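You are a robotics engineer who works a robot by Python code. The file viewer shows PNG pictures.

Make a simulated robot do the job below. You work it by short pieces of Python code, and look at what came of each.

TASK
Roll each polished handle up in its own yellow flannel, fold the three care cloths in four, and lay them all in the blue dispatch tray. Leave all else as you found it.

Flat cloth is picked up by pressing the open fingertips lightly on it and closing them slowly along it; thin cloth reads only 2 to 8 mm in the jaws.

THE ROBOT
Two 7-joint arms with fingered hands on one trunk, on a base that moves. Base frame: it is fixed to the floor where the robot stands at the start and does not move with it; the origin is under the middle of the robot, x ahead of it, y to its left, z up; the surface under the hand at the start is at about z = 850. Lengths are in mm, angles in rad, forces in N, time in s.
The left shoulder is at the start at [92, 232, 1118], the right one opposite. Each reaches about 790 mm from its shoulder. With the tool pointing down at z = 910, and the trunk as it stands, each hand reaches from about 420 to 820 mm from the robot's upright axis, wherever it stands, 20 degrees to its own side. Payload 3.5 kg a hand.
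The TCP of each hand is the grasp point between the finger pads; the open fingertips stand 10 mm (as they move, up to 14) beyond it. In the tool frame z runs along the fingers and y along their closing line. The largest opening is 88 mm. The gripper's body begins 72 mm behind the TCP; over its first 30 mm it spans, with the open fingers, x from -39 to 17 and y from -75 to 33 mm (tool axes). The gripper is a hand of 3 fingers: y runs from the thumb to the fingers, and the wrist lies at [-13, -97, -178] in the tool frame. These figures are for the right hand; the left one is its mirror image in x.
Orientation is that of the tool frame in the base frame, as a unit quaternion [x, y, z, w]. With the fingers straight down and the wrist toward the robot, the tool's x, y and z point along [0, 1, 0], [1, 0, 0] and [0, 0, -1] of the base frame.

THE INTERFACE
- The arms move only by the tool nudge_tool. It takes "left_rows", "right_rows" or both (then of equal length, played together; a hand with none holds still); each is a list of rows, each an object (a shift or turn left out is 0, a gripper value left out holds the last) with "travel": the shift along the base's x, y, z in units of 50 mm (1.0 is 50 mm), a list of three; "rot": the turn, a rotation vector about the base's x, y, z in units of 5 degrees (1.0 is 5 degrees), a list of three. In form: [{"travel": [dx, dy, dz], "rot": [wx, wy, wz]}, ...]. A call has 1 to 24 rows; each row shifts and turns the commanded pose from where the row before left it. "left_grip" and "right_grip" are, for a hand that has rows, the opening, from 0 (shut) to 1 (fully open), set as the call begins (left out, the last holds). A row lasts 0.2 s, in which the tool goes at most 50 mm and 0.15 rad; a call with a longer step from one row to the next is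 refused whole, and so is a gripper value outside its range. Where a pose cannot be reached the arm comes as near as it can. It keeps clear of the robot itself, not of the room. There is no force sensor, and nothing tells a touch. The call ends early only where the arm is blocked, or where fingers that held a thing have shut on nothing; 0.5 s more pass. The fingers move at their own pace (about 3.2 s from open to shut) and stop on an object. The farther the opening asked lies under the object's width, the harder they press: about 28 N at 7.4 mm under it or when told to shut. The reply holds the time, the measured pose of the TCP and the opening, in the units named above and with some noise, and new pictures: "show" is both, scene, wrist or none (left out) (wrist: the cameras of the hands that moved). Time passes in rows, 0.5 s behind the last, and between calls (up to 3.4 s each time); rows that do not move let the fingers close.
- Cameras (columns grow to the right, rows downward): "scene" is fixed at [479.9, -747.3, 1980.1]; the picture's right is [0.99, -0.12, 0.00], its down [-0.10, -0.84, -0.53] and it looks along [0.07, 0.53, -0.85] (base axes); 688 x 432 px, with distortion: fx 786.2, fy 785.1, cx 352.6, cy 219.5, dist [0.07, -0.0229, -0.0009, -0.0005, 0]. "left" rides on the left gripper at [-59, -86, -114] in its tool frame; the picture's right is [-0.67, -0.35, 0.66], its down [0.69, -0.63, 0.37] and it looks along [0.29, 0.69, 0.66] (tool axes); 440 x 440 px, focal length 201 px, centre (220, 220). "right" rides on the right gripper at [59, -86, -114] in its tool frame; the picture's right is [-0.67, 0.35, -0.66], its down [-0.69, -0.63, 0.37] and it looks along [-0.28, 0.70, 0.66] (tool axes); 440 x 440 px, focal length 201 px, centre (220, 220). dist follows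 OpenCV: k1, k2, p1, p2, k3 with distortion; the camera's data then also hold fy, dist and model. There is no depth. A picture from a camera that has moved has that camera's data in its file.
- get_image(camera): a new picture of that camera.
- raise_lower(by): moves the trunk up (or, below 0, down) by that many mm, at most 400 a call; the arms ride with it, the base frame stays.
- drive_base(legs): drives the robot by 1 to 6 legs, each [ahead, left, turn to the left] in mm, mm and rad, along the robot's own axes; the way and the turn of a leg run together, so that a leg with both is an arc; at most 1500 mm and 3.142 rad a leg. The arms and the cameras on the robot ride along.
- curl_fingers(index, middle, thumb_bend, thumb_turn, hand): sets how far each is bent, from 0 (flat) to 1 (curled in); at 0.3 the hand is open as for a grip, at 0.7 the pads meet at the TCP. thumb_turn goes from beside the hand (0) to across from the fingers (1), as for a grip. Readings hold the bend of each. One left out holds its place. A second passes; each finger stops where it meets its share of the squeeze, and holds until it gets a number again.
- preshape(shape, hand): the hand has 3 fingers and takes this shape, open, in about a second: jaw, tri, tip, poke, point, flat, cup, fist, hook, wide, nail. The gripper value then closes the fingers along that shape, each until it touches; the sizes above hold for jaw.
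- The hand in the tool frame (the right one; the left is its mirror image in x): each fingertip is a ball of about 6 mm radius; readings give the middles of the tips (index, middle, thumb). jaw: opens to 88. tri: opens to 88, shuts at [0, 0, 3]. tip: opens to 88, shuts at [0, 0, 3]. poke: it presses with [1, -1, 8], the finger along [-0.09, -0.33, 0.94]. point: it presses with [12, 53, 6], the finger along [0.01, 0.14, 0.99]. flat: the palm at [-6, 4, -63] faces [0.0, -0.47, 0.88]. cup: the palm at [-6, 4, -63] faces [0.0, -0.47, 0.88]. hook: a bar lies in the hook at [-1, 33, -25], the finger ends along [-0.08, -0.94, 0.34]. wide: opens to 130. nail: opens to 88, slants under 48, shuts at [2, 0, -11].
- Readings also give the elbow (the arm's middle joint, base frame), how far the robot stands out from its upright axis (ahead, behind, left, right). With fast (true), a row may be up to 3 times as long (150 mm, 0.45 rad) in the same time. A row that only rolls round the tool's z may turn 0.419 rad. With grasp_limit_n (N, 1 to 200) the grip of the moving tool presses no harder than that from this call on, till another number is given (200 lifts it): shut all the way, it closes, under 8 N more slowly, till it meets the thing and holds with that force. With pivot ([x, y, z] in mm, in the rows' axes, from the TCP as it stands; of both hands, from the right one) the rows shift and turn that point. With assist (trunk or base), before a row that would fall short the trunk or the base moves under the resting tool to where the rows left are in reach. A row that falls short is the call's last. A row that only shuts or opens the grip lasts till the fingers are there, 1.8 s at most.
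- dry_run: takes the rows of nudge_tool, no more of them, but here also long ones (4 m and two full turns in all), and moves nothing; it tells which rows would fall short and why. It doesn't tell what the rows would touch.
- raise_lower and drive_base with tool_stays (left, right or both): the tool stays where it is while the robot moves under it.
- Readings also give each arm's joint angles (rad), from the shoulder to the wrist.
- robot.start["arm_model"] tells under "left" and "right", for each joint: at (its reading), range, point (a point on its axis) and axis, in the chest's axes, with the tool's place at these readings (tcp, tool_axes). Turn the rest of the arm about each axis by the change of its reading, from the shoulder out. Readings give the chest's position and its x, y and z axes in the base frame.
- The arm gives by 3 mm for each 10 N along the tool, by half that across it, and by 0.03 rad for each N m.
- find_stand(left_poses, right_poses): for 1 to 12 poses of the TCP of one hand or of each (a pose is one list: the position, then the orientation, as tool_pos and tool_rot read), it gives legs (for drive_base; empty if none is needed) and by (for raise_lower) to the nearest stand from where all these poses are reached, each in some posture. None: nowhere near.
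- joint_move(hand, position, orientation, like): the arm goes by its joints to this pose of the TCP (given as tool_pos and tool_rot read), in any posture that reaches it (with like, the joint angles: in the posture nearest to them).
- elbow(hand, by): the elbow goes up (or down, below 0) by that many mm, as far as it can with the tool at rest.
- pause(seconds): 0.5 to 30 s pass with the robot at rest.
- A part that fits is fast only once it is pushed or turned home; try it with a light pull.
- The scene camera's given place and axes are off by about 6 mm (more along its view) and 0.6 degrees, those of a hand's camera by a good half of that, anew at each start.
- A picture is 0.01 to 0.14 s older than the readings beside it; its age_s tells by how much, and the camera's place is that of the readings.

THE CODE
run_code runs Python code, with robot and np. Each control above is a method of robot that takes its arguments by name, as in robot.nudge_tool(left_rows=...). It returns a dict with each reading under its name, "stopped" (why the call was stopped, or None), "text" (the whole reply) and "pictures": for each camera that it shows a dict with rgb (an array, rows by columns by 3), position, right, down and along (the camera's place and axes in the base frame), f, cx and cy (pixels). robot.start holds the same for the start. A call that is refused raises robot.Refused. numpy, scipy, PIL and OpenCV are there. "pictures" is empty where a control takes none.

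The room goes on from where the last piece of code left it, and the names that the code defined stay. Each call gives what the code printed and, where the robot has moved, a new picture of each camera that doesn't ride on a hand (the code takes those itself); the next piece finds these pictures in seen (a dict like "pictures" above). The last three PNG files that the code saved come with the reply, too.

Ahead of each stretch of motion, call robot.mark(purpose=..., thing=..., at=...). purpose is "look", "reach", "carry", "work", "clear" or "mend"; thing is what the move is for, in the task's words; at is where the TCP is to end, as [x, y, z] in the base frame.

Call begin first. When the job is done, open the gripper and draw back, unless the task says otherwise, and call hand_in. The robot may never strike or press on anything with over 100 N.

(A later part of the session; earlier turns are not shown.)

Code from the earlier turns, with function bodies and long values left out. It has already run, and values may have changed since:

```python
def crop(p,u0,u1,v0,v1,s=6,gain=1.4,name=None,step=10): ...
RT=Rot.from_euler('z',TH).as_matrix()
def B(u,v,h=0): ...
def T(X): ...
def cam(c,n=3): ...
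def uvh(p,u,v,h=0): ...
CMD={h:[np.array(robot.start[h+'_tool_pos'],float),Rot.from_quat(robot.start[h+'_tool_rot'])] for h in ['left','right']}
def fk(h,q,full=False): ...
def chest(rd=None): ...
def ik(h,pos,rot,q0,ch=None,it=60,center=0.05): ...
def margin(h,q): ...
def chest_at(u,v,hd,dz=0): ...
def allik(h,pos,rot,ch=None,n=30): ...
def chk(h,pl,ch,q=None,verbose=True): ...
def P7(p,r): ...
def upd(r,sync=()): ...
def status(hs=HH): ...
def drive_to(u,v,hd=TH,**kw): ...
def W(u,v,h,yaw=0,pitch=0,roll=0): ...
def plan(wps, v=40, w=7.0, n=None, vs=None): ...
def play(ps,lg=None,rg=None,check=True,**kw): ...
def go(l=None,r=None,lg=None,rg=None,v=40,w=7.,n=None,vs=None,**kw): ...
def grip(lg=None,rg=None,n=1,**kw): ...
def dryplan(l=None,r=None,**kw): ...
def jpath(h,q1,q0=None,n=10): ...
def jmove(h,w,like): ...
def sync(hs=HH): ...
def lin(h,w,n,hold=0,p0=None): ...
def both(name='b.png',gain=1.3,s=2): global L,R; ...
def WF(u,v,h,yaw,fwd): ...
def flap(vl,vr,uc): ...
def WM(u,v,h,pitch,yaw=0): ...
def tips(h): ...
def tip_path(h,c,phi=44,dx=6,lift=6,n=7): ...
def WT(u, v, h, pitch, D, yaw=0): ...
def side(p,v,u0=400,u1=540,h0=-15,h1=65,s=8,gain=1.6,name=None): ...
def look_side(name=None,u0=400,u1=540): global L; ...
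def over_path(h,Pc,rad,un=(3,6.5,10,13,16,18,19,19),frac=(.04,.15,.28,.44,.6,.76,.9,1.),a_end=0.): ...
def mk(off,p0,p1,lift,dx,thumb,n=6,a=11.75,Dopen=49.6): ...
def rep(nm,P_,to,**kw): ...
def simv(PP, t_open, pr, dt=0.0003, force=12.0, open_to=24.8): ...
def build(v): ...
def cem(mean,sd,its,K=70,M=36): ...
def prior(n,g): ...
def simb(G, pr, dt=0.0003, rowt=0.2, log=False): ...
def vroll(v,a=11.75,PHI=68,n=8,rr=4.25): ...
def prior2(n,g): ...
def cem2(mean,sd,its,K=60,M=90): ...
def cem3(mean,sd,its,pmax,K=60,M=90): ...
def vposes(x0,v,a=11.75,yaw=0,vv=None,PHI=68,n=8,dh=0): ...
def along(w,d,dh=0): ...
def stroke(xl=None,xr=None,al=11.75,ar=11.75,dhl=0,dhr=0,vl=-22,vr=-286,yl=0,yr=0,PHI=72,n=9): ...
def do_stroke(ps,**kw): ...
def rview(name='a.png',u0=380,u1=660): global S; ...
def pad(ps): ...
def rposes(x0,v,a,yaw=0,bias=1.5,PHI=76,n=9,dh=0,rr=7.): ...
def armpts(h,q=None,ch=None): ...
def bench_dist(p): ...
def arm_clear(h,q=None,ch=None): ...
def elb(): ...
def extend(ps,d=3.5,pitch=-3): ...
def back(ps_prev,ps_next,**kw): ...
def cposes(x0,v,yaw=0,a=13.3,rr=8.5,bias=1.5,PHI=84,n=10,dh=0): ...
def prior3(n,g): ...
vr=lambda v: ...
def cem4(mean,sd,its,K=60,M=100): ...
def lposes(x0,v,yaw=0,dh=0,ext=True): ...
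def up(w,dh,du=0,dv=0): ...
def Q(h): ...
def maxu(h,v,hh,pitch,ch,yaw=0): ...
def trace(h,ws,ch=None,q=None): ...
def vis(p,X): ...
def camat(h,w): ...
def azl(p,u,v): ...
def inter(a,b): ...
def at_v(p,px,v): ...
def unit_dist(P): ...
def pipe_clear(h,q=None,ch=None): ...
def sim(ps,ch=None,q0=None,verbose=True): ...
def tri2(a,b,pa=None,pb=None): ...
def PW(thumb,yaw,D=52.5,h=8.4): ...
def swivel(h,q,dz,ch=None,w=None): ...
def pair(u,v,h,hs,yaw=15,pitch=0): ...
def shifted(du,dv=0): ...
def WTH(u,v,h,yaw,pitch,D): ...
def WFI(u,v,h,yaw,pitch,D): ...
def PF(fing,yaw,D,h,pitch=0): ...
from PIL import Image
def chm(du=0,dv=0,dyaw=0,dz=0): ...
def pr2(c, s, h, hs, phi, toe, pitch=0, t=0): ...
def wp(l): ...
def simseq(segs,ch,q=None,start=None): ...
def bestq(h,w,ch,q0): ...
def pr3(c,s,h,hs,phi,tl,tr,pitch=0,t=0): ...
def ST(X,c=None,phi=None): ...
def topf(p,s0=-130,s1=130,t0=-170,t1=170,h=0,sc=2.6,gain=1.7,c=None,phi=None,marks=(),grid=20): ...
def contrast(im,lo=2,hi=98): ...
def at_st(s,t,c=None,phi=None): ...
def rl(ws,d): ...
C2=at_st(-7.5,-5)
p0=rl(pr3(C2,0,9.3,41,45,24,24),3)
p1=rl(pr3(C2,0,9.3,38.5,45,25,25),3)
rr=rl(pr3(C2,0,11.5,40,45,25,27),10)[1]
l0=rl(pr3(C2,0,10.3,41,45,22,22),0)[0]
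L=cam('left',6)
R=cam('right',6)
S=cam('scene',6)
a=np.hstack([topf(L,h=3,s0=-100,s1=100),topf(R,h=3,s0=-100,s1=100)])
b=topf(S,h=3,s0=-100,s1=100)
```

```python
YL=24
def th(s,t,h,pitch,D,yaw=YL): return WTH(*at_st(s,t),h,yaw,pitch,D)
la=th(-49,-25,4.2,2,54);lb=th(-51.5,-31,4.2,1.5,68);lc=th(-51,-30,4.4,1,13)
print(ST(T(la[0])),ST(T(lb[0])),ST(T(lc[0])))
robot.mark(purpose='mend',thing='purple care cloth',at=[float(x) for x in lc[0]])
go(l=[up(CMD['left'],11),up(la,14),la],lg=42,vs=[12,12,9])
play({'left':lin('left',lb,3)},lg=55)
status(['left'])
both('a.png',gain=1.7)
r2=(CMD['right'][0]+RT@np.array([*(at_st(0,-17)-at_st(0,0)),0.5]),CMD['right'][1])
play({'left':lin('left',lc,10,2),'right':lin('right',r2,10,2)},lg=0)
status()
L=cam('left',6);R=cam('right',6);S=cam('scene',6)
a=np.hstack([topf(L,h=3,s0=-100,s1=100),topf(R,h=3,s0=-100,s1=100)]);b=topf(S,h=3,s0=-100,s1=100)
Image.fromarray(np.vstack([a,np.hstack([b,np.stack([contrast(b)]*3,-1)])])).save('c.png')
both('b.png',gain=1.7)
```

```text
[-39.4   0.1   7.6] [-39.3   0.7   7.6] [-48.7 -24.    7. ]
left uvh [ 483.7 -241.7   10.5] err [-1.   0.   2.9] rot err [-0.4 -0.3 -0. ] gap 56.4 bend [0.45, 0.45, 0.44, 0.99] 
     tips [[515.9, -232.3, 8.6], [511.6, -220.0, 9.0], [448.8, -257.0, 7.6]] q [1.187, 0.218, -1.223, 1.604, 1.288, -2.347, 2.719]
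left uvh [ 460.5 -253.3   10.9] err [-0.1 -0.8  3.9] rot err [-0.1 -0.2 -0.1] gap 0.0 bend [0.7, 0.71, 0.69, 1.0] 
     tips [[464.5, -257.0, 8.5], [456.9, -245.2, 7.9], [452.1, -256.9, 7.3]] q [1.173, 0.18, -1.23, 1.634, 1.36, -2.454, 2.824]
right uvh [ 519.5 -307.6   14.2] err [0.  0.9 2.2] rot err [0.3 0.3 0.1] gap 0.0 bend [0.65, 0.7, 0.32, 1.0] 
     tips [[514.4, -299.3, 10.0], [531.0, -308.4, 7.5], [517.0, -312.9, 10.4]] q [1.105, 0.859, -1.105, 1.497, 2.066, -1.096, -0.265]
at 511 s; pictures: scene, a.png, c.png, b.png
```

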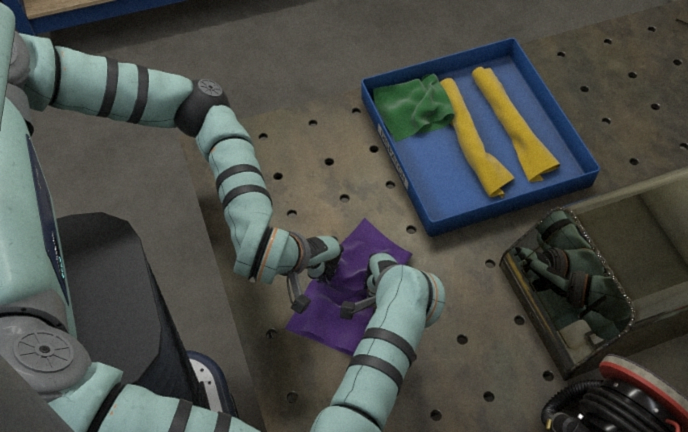

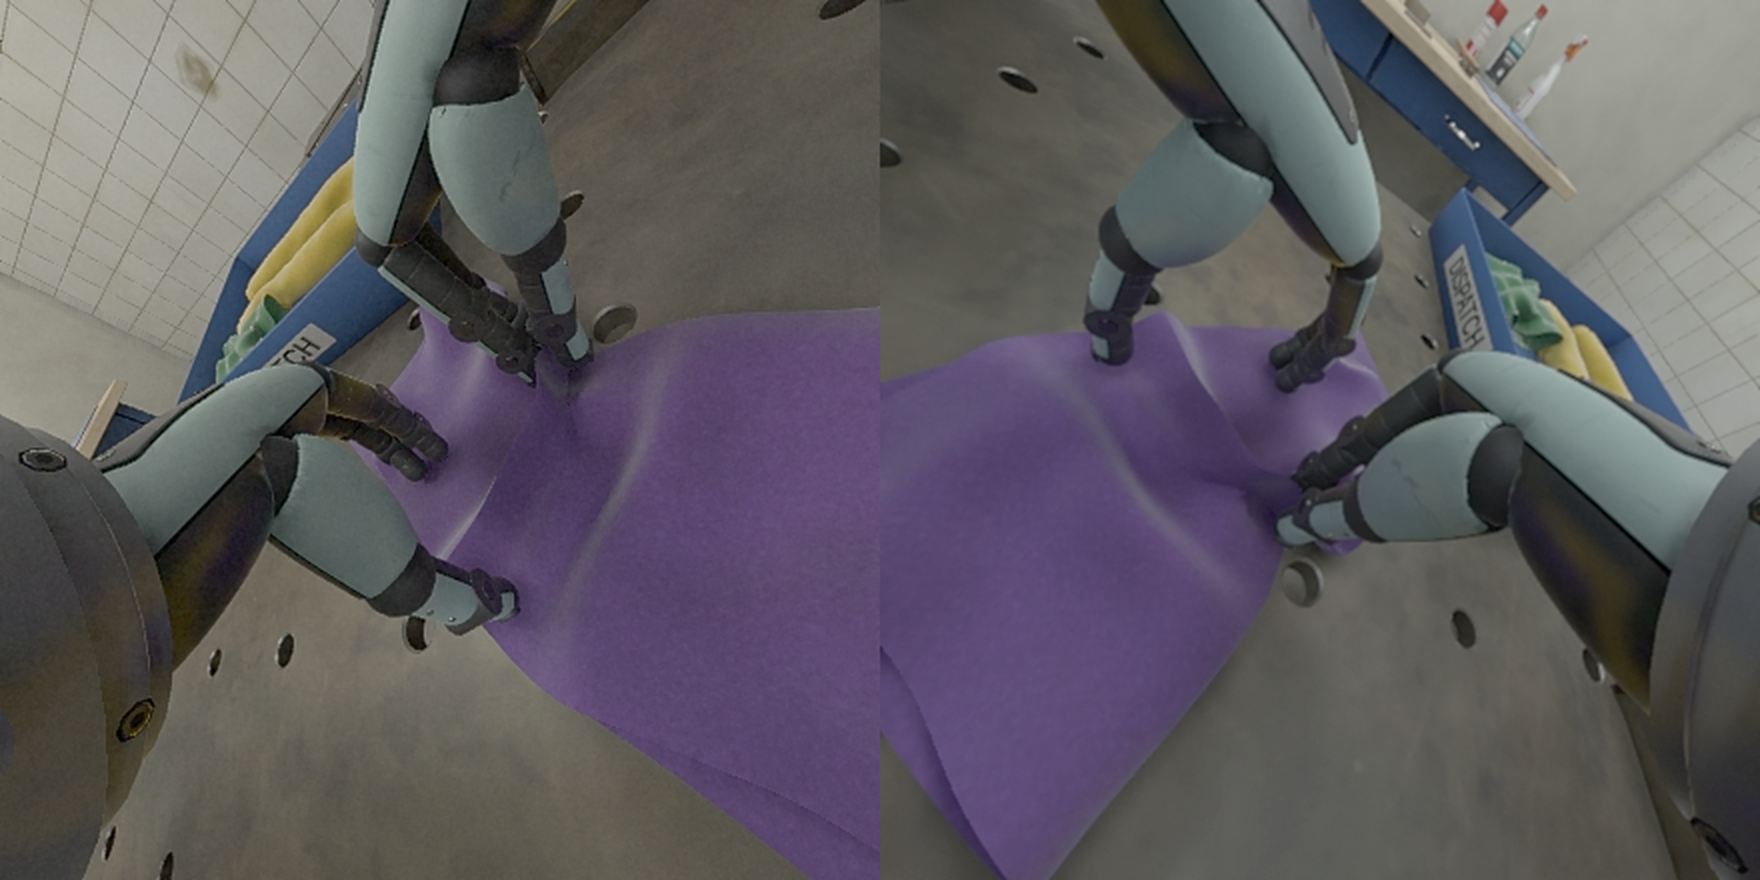

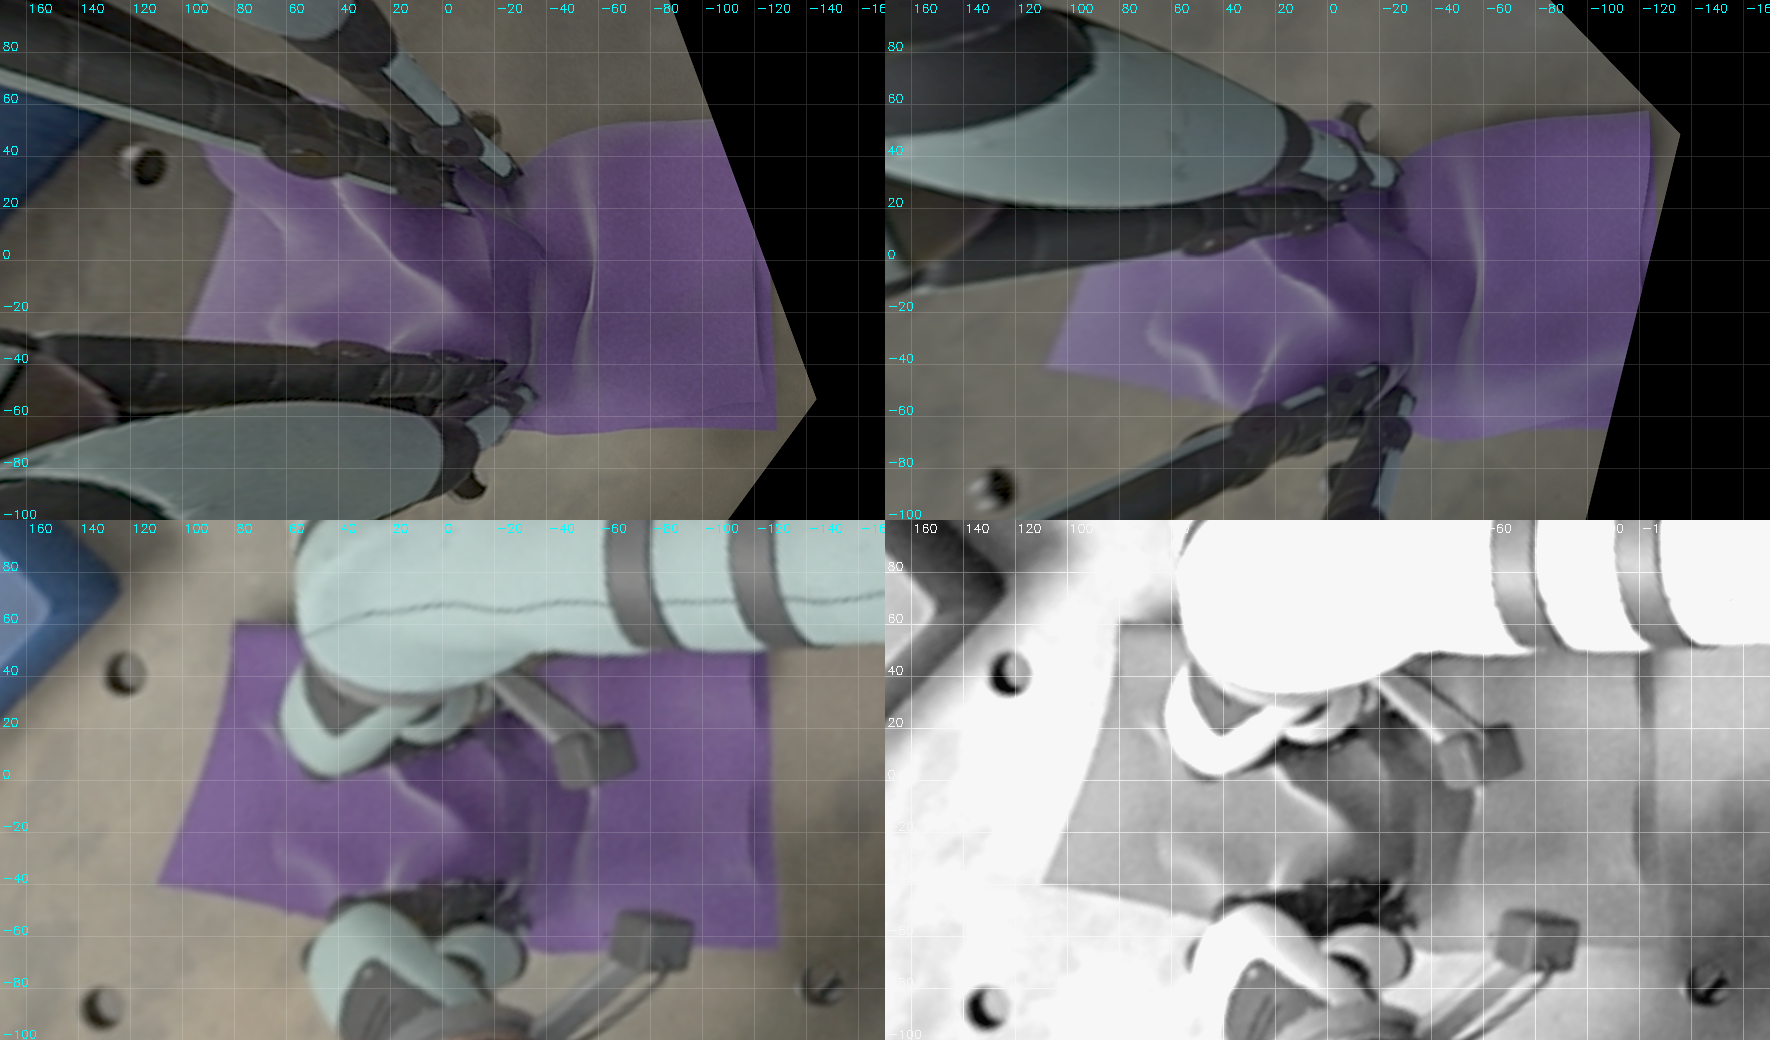

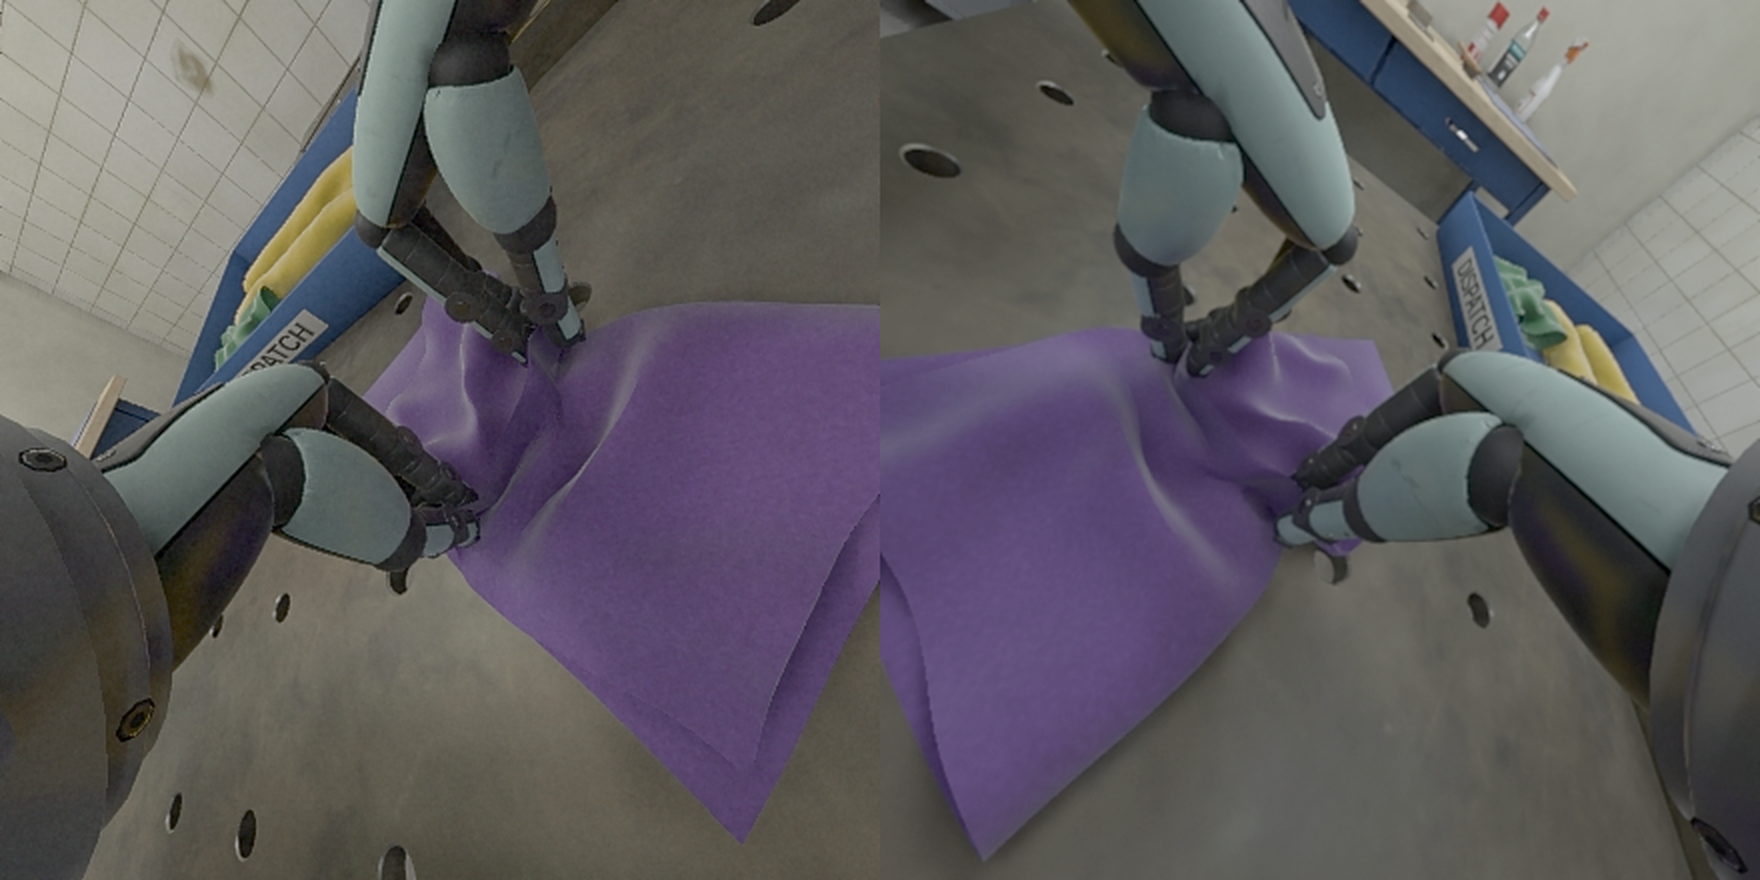

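```python
lo=th(-51,-30,5.2,0,80)
YE=0
def fi(s,t,h,pitch,D,yaw): return WFI(*at_st(s,t),h,yaw,pitch,D)
le=fi(-39,5,6.6,2.5,47,YE)
robot.mark(purpose='mend',thing='purple care cloth',at=[float(x) for x in le[0]])
play({'left':lin('left',lo,12,1)},lg=67)
go(l=[up(CMD['left'],14),up(le,20)],lg=34.5,vs=[12,8],w=5)
status(['left'])
L=cam('left',6);R=cam('right',6);S=cam('scene',6)
mk_=[ST(t)[:2] for t in tips('left')]
a=np.hstack([topf(L,h=2,s0=-100,s1=100,marks=mk_),topf(R,h=2,s0=-100,s1=100,marks=mk_)]);b=topf(S,h=2,s0=-100,s1=100,marks=mk_)
Image.fromarray(np.vstack([a,np.hstack([b,np.stack([contrast(a[:,:b.shape[1]])]*3,-1)])])).save('c.png')
both('b.png',gain=1.7)
```

```text
STOPPED stopped in row 4 (left hand): the held thing left the tool; the commanded pose is now the measured one
time_s: 515.3
left_tool_pos: [525.0, -125.3, 877.6]
left_tool_rot: [0.486, 0.874, 0.005, 0.004]
left_finger_gap: 31.7
left_shape: jaw
left_bend: [0.52, 0.55, 0.55, 1.0]
left_fingertips: [[-4.7, 25.4, 3.5], [8.3, 22.4, 3.0], [-0.2, -25.8, 3.0]]
left_joint angles: [1.196, 0.26, -1.192, 1.667, 1.302, -2.327, 2.62]
left_elbow: [337.0, 104.0, 1041.0]
right_tool_pos: [575.3, -185.1, 864.8]
right_tool_rot: [0.044, 0.995, 0.005, -0.089]
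right_finger_gap: 0.0
right_shape: jaw
right_bend: [0.65, 0.7, 0.32, 1.0]
right_fingertips: [[6.5, 6.4, 5.5], [-12.2, 2.8, 4.6], [0.0, -5.8, 3.8]]
right_joint angles: [1.105, 0.86, -1.105, 1.499, 2.066, -1.096, -0.265]
right_elbow: [444.0, -518.0, 1087.0]
left joints allow a turn about the tool's z of: [3.665, -0.175]
trunk travel left (down, up): [-249.0, 206.0]
robot x, y, heading: [59.1, -195.5, 0.225]
stands out: [570.0, 260.0, 310.0, 470.0]
chest position: [70.4, -191.4, 1172.6]
chest axes: [[0.9688, 0.2191, -0.116], [-0.2206, 0.9754, 0.0007], [0.1133, 0.0249, 0.9933]]
stopped in row 4 (left hand): the held thing left the tool; the commanded pose is now the measured one
Traceback (most recent call last):
  File "code187", line 7, in <module>
    go(l=[up(CMD['left'],14),up(le,20)],lg=34.5,vs=[12,8],w=5)
    ~~^^^^^^^^^^^^^^^^^^^^^^^^^^^^^^^^^^^^^^^^^^^^^^^^^^^^^^^^
  File "code11", line 49, in go
    return play(plan(wps,v,w,n,vs),lg,rg,**kw)
  File "code11", line 43, in play
    print('STOPPED',r['stopped']);print(r['text']);upd(r,hs);raise RuntimeError('stopped')
                                                             ^^^^^^^^^^^^^^^^^^^^^^^^^^^^^
RuntimeError: stopped
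at 515 s; pictures: scene
```

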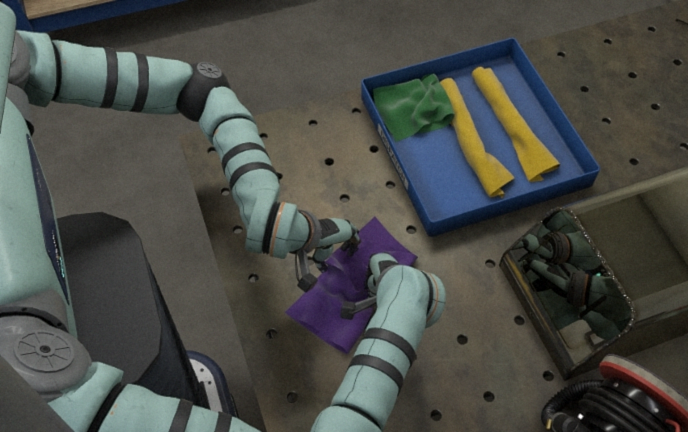

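```python
go(l=[up(le,19)],lg=35,v=10,w=6)
status(['left'])
L=cam('left',6);R=cam('right',6);S=cam('scene',6)
mk_=[ST(t)[:2] for t in tips('left')]
a=np.hstack([topf(L,h=2,s0=-100,s1=100,marks=mk_),topf(R,h=2,s0=-100,s1=100,marks=mk_)]);b=topf(S,h=2,s0=-100,s1=100,marks=mk_)
Image.fromarray(np.vstack([a,np.hstack([b,np.stack([contrast(a[:,:b.shape[1]])]*3,-1)])])).save('c.png')
both('b.png',gain=1.7)
```

```text
left uvh [ 464.2 -239.3   27. ] err [-0.2 -0.4 -0.1] rot err [-0.2  0.2 -0.1] gap 34.8 bend [0.54, 0.55, 0.55, 1.0] 
     tips [[486.6, -243.8, 25.5], [486.7, -231.0, 24.9], [439.7, -239.3, 22.7]] q [1.176, 0.374, -1.248, 1.854, 1.114, -2.061, 2.271]
at 517 s; pictures: scene, c.png, b.png
```

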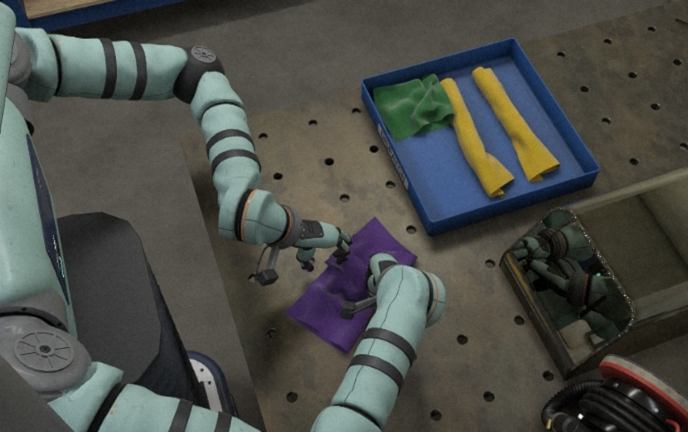

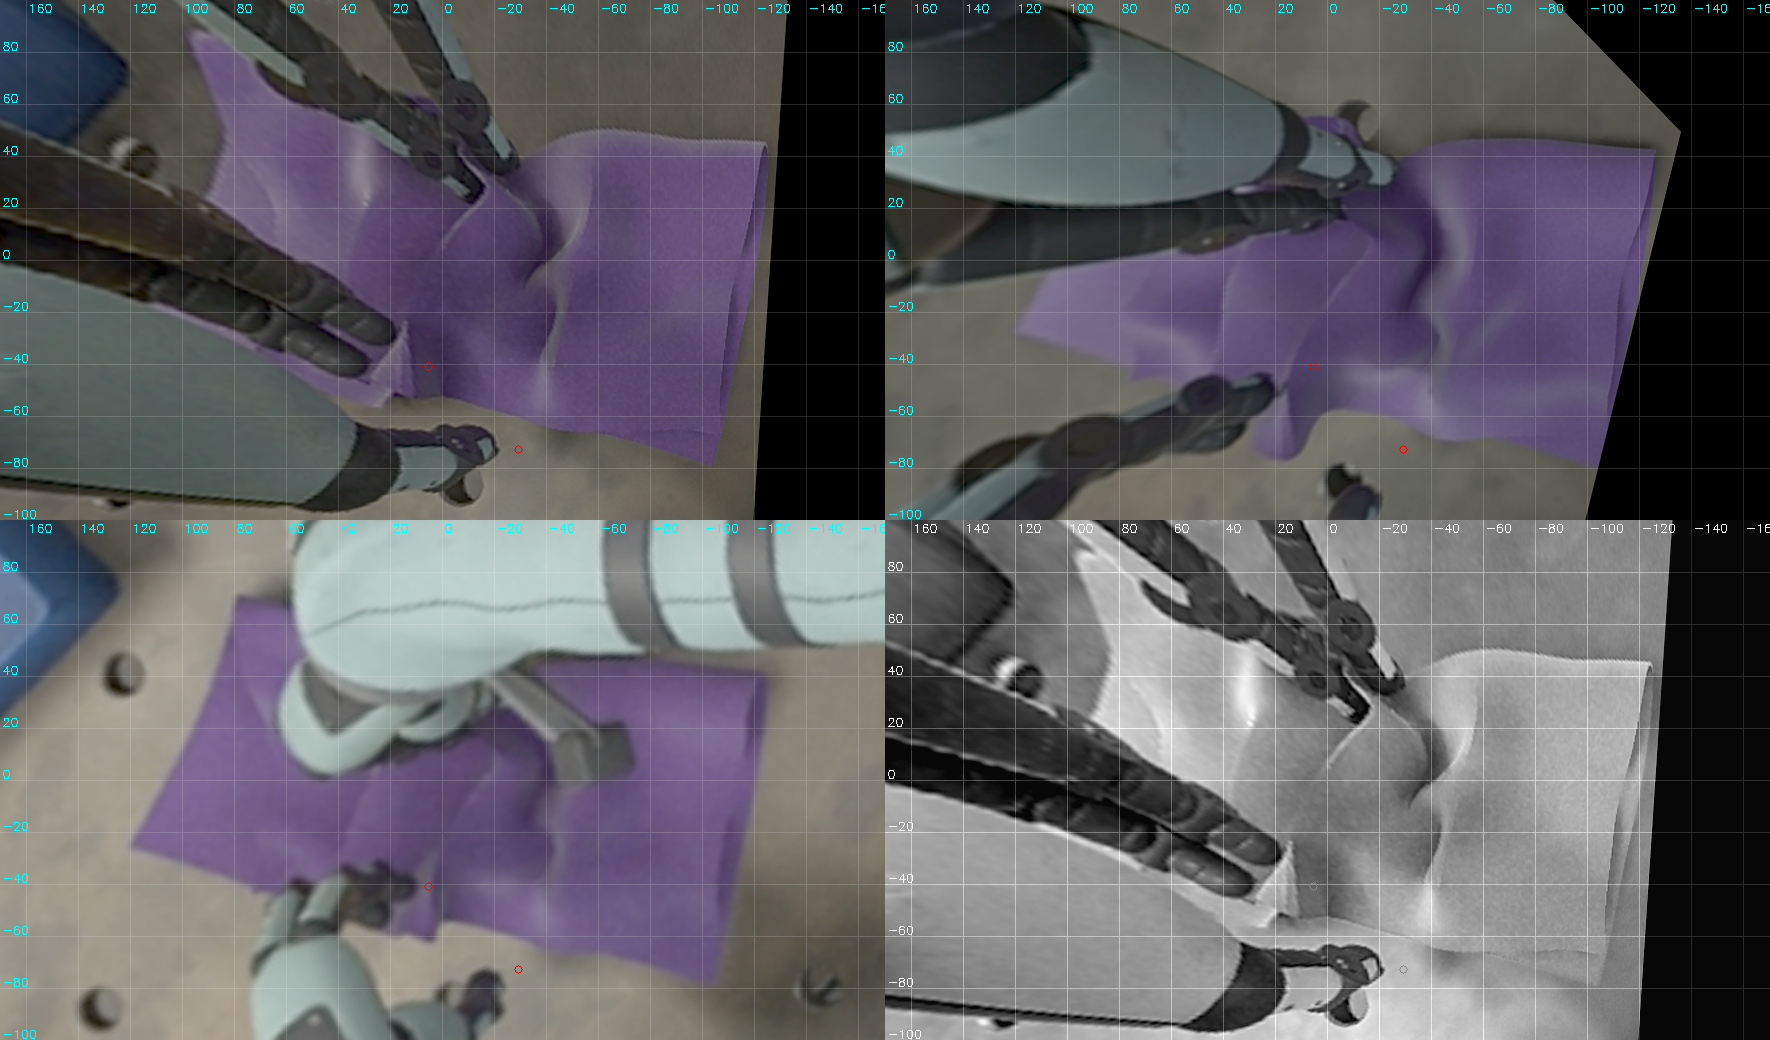

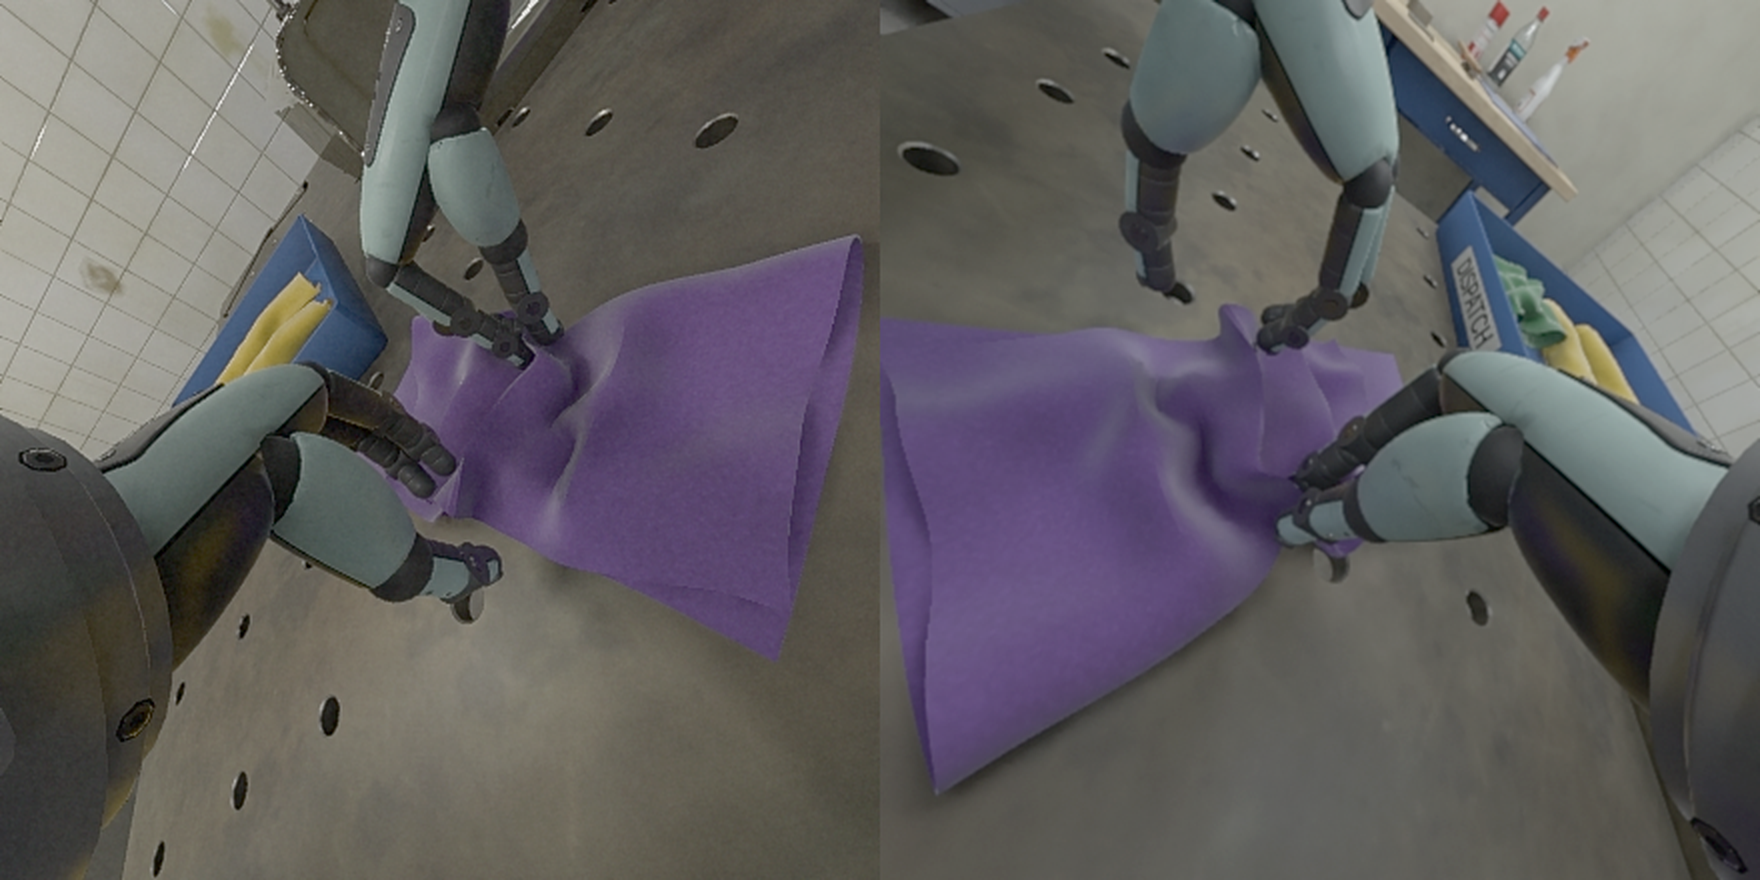

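```python
d0=fi(-31,60,6.6,-7,47,0);d1=fi(-17,104,6.8,-7,47,0)
robot.mark(purpose='mend',thing='purple care cloth',at=[float(x) for x in d1[0]])
go(l=[up(fi(-36,30,6.6,-3,47,0),28),up(d0,16),d0],vs=[24,22,11])
play({'left':lin('left',d1,4)})
le=fi(-33,9,6.6,2.5,47,-8)
go(l=[up(d1,18),up(fi(-25,55,6.6,-2,47,-4),27),up(le,20)],vs=[14,30,26])
status(['left'])
L=cam('left',6);R=cam('right',6);S=cam('scene',6)
mk_=[ST(t)[:2] for t in tips('left')]
a=np.hstack([topf(L,h=2,s0=-100,s1=100,marks=mk_),topf(R,h=2,s0=-100,s1=100,marks=mk_)]);b=topf(S,h=2,s0=-100,s1=100,marks=mk_)
Image.fromarray(np.vstack([a,np.hstack([b,np.stack([contrast(a[:,:b.shape[1]])]*3,-1)])])).save('c.png')
both('b.png',gain=1.7)
```

```text
left uvh [ 470.8 -237.3   28.3] err [-0.8 -0.3  0.2] rot err [ 0.2 -0.3  0.1] gap 33.8 bend [0.53, 0.54, 0.55, 1.0] 
     tips [[493.6, -245.5, 26.3], [495.3, -230.5, 26.6], [446.3, -233.7, 24.3]] q [1.162, 0.421, -1.229, 1.873, 1.04, -1.911, 2.056]
at 521 s; pictures: scene, c.png, b.png
```

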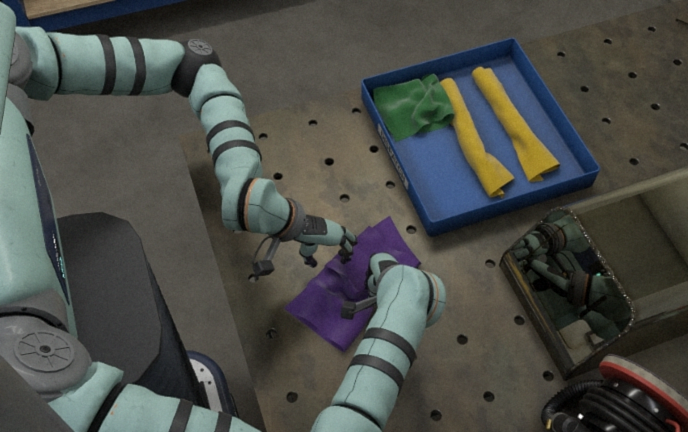

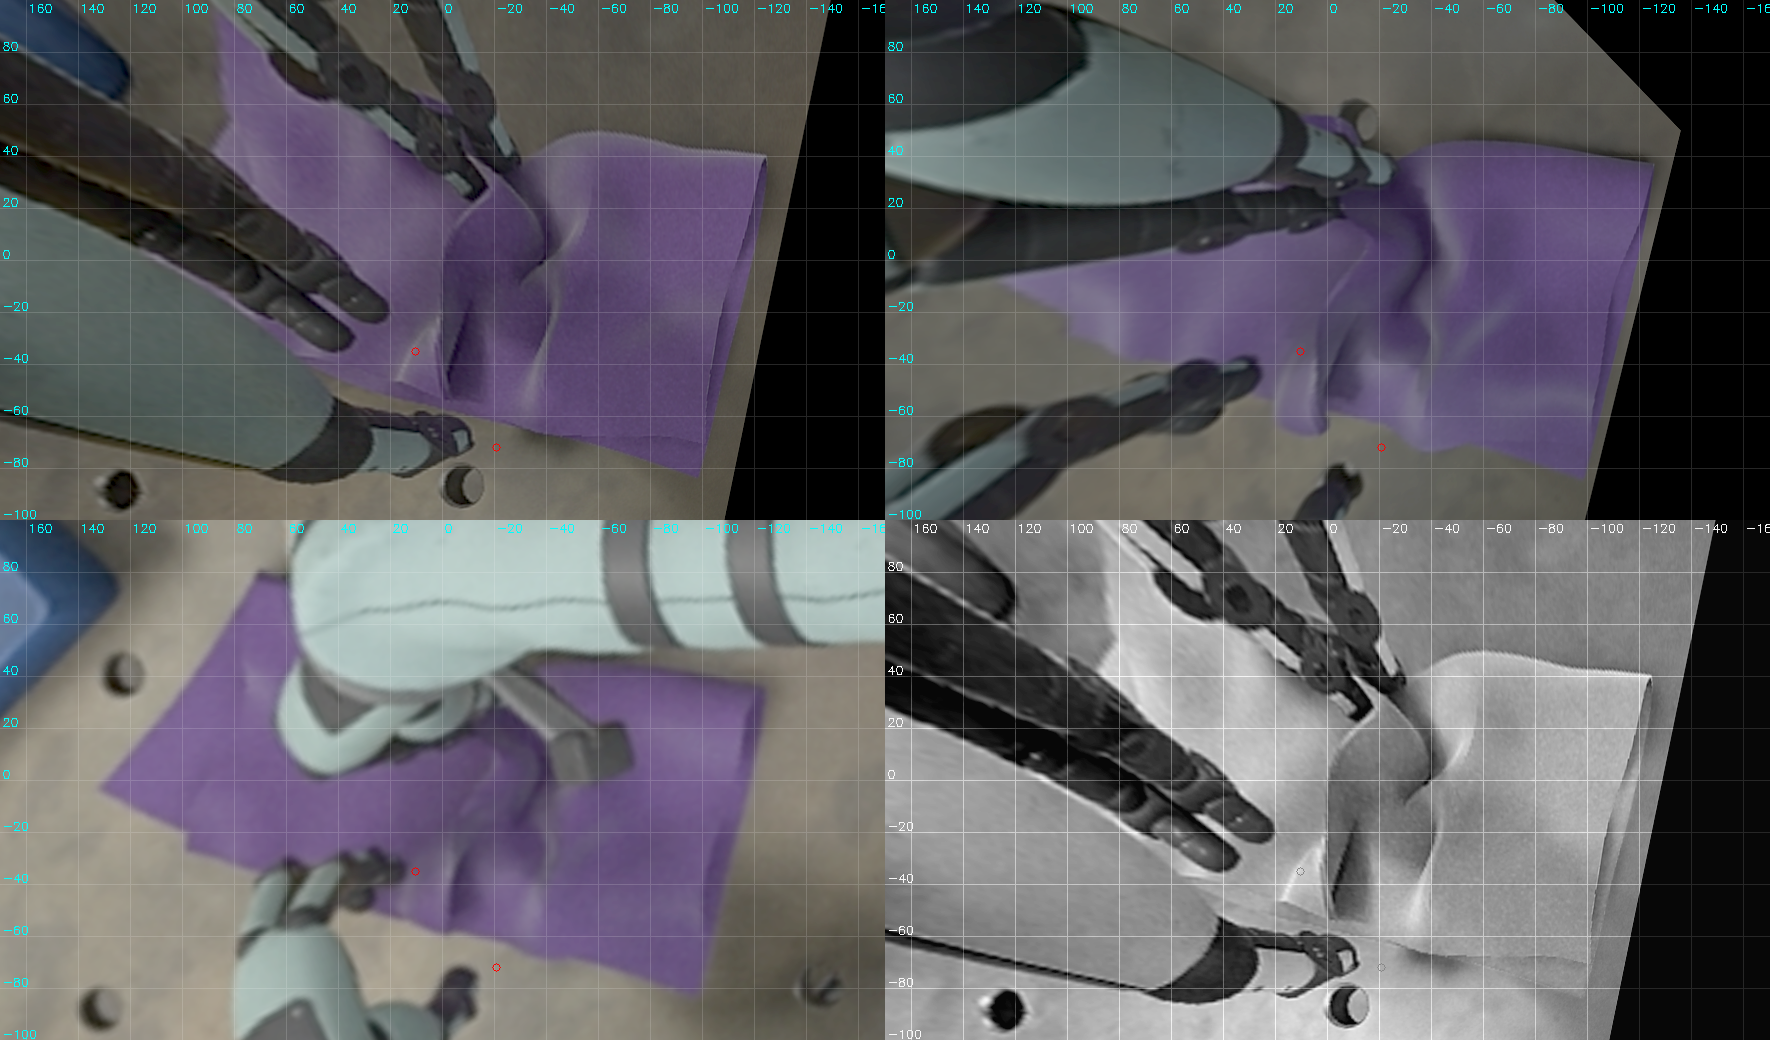

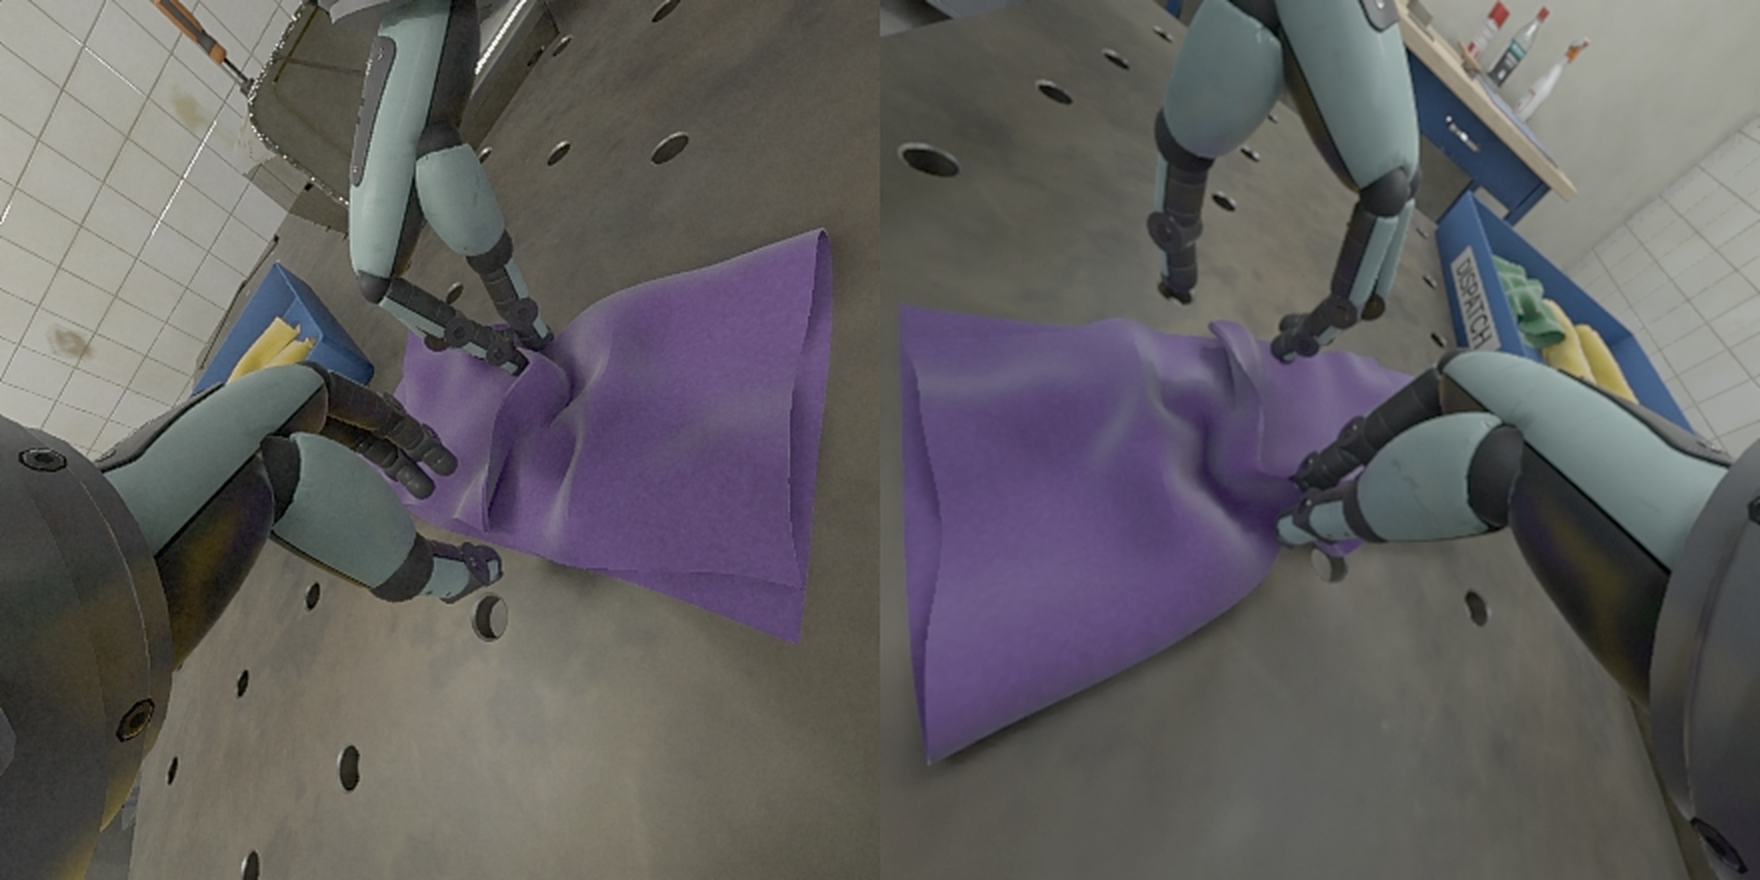

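```python
f0=fi(5.7,119,5.0,-2,43,5);f1=fi(5.7,119,5.0,-4,17,5)
print([ST(T(f0[0]+f0[1].apply([0,y,2.5]))) for y in (-21.5,21.5)])
robot.mark(purpose='mend',thing='purple care cloth',at=[float(x) for x in f1[0]])
go(l=[up(fi(-8,85,5,-1,43,2),24),up(f0,14),f0],lg=30.5,vs=[30,22,9])
play({'left':lin('left',f1,5,1)},lg=4.5)
status(['left'])
L=cam('left',6);R=cam('right',6);S=cam('scene',6)
mk_=[ST(t)[:2] for t in tips('left')]
a=np.hstack([topf(L,h=2,s0=-100,s1=100,marks=mk_),topf(R,h=2,s0=-100,s1=100,marks=mk_)]);b=topf(S,h=2,s0=-100,s1=100,marks=mk_)
Image.fromarray(np.vstack([a,np.hstack([b,np.stack([contrast(a[:,:b.shape[1]])]*3,-1)])])).save('c.png')
both('b.png',gain=1.7)
```

```text
[array([-21.9,  86.1,   6.5]), array([  5.7, 119. ,   5. ])]
STOPPED stopped in row 6 (left hand): the held thing left the tool; the commanded pose is now the measured one
time_s: 524.2
left_tool_pos: [619.4, -55.2, 859.4]
left_tool_rot: [0.588, 0.809, -0.026, -0.021]
left_finger_gap: 7.3
left_shape: jaw
left_bend: [0.71, 0.7, 0.68, 1.0]
left_fingertips: [[-4.5, 6.1, 2.2], [8.9, 7.3, 2.3], [-0.4, -3.3, 0.4]]
left_joint angles: [1.232, 0.394, -1.133, 1.358, 1.096, -1.642, 1.789]
left_elbow: [337.0, 141.0, 1063.0]
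right_tool_pos: [575.4, -185.3, 865.4]
right_tool_rot: [0.044, 0.995, 0.005, -0.089]
right_finger_gap: 0.0
right_shape: jaw
right_bend: [0.65, 0.7, 0.32, 1.0]
right_fingertips: [[6.5, 6.4, 5.5], [-12.2, 2.8, 4.6], [0.0, -5.8, 3.8]]
right_joint angles: [1.107, 0.86, -1.105, 1.501, 2.066, -1.096, -0.264]
right_elbow: [444.0, -518.0, 1087.0]
left joints allow a turn about the tool's z of: [1.745, -1.047]
trunk travel left (down, up): [-249.0, 206.0]
robot x, y, heading: [59.1, -195.5, 0.225]
stands out: [620.0, 260.0, 330.0, 470.0]
chest position: [70.5, -191.5, 1172.5]
chest axes: [[0.9687, 0.2192, -0.1161], [-0.2206, 0.9754, 0.0008], [0.1135, 0.0248, 0.9932]]
stopped in row 6 (left hand): the held thing left the tool; the commanded pose is now the measured one
Traceback (most recent call last):
  File "code190", line 5, in <module>
    play({'left':lin('left',f1,5,1)},lg=4.5)
    ~~~~^^^^^^^^^^^^^^^^^^^^^^^^^^^^^^^^^^^^
  File "code11", line 43, in play
    print('STOPPED',r['stopped']);print(r['text']);upd(r,hs);raise RuntimeError('stopped')
                                                             ^^^^^^^^^^^^^^^^^^^^^^^^^^^^^
RuntimeError: stopped
at 524 s; pictures: scene
```

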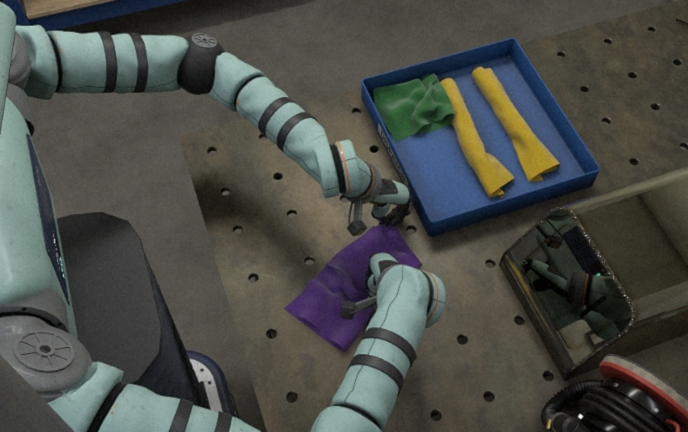

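```python
def look3(h=2,hand='left'):
    global L,R,S
    L=cam('left',6);R=cam('right',6);S=cam('scene',6)
    mk_=[ST(t)[:2] for t in tips(hand)]
    a=np.hstack([topf(L,h=h,s0=-100,s1=100,marks=mk_),topf(R,h=h,s0=-100,s1=100,marks=mk_)]);b=topf(S,h=h,s0=-100,s1=100,marks=mk_)
    Image.fromarray(np.vstack([a,np.hstack([b,np.stack([contrast(a[:,:b.shape[1]])]*3,-1)])])).save('c.png')
    both('b.png',gain=1.7)
look3()
```

```text
at 525 s; pictures: c.png, b.png
```

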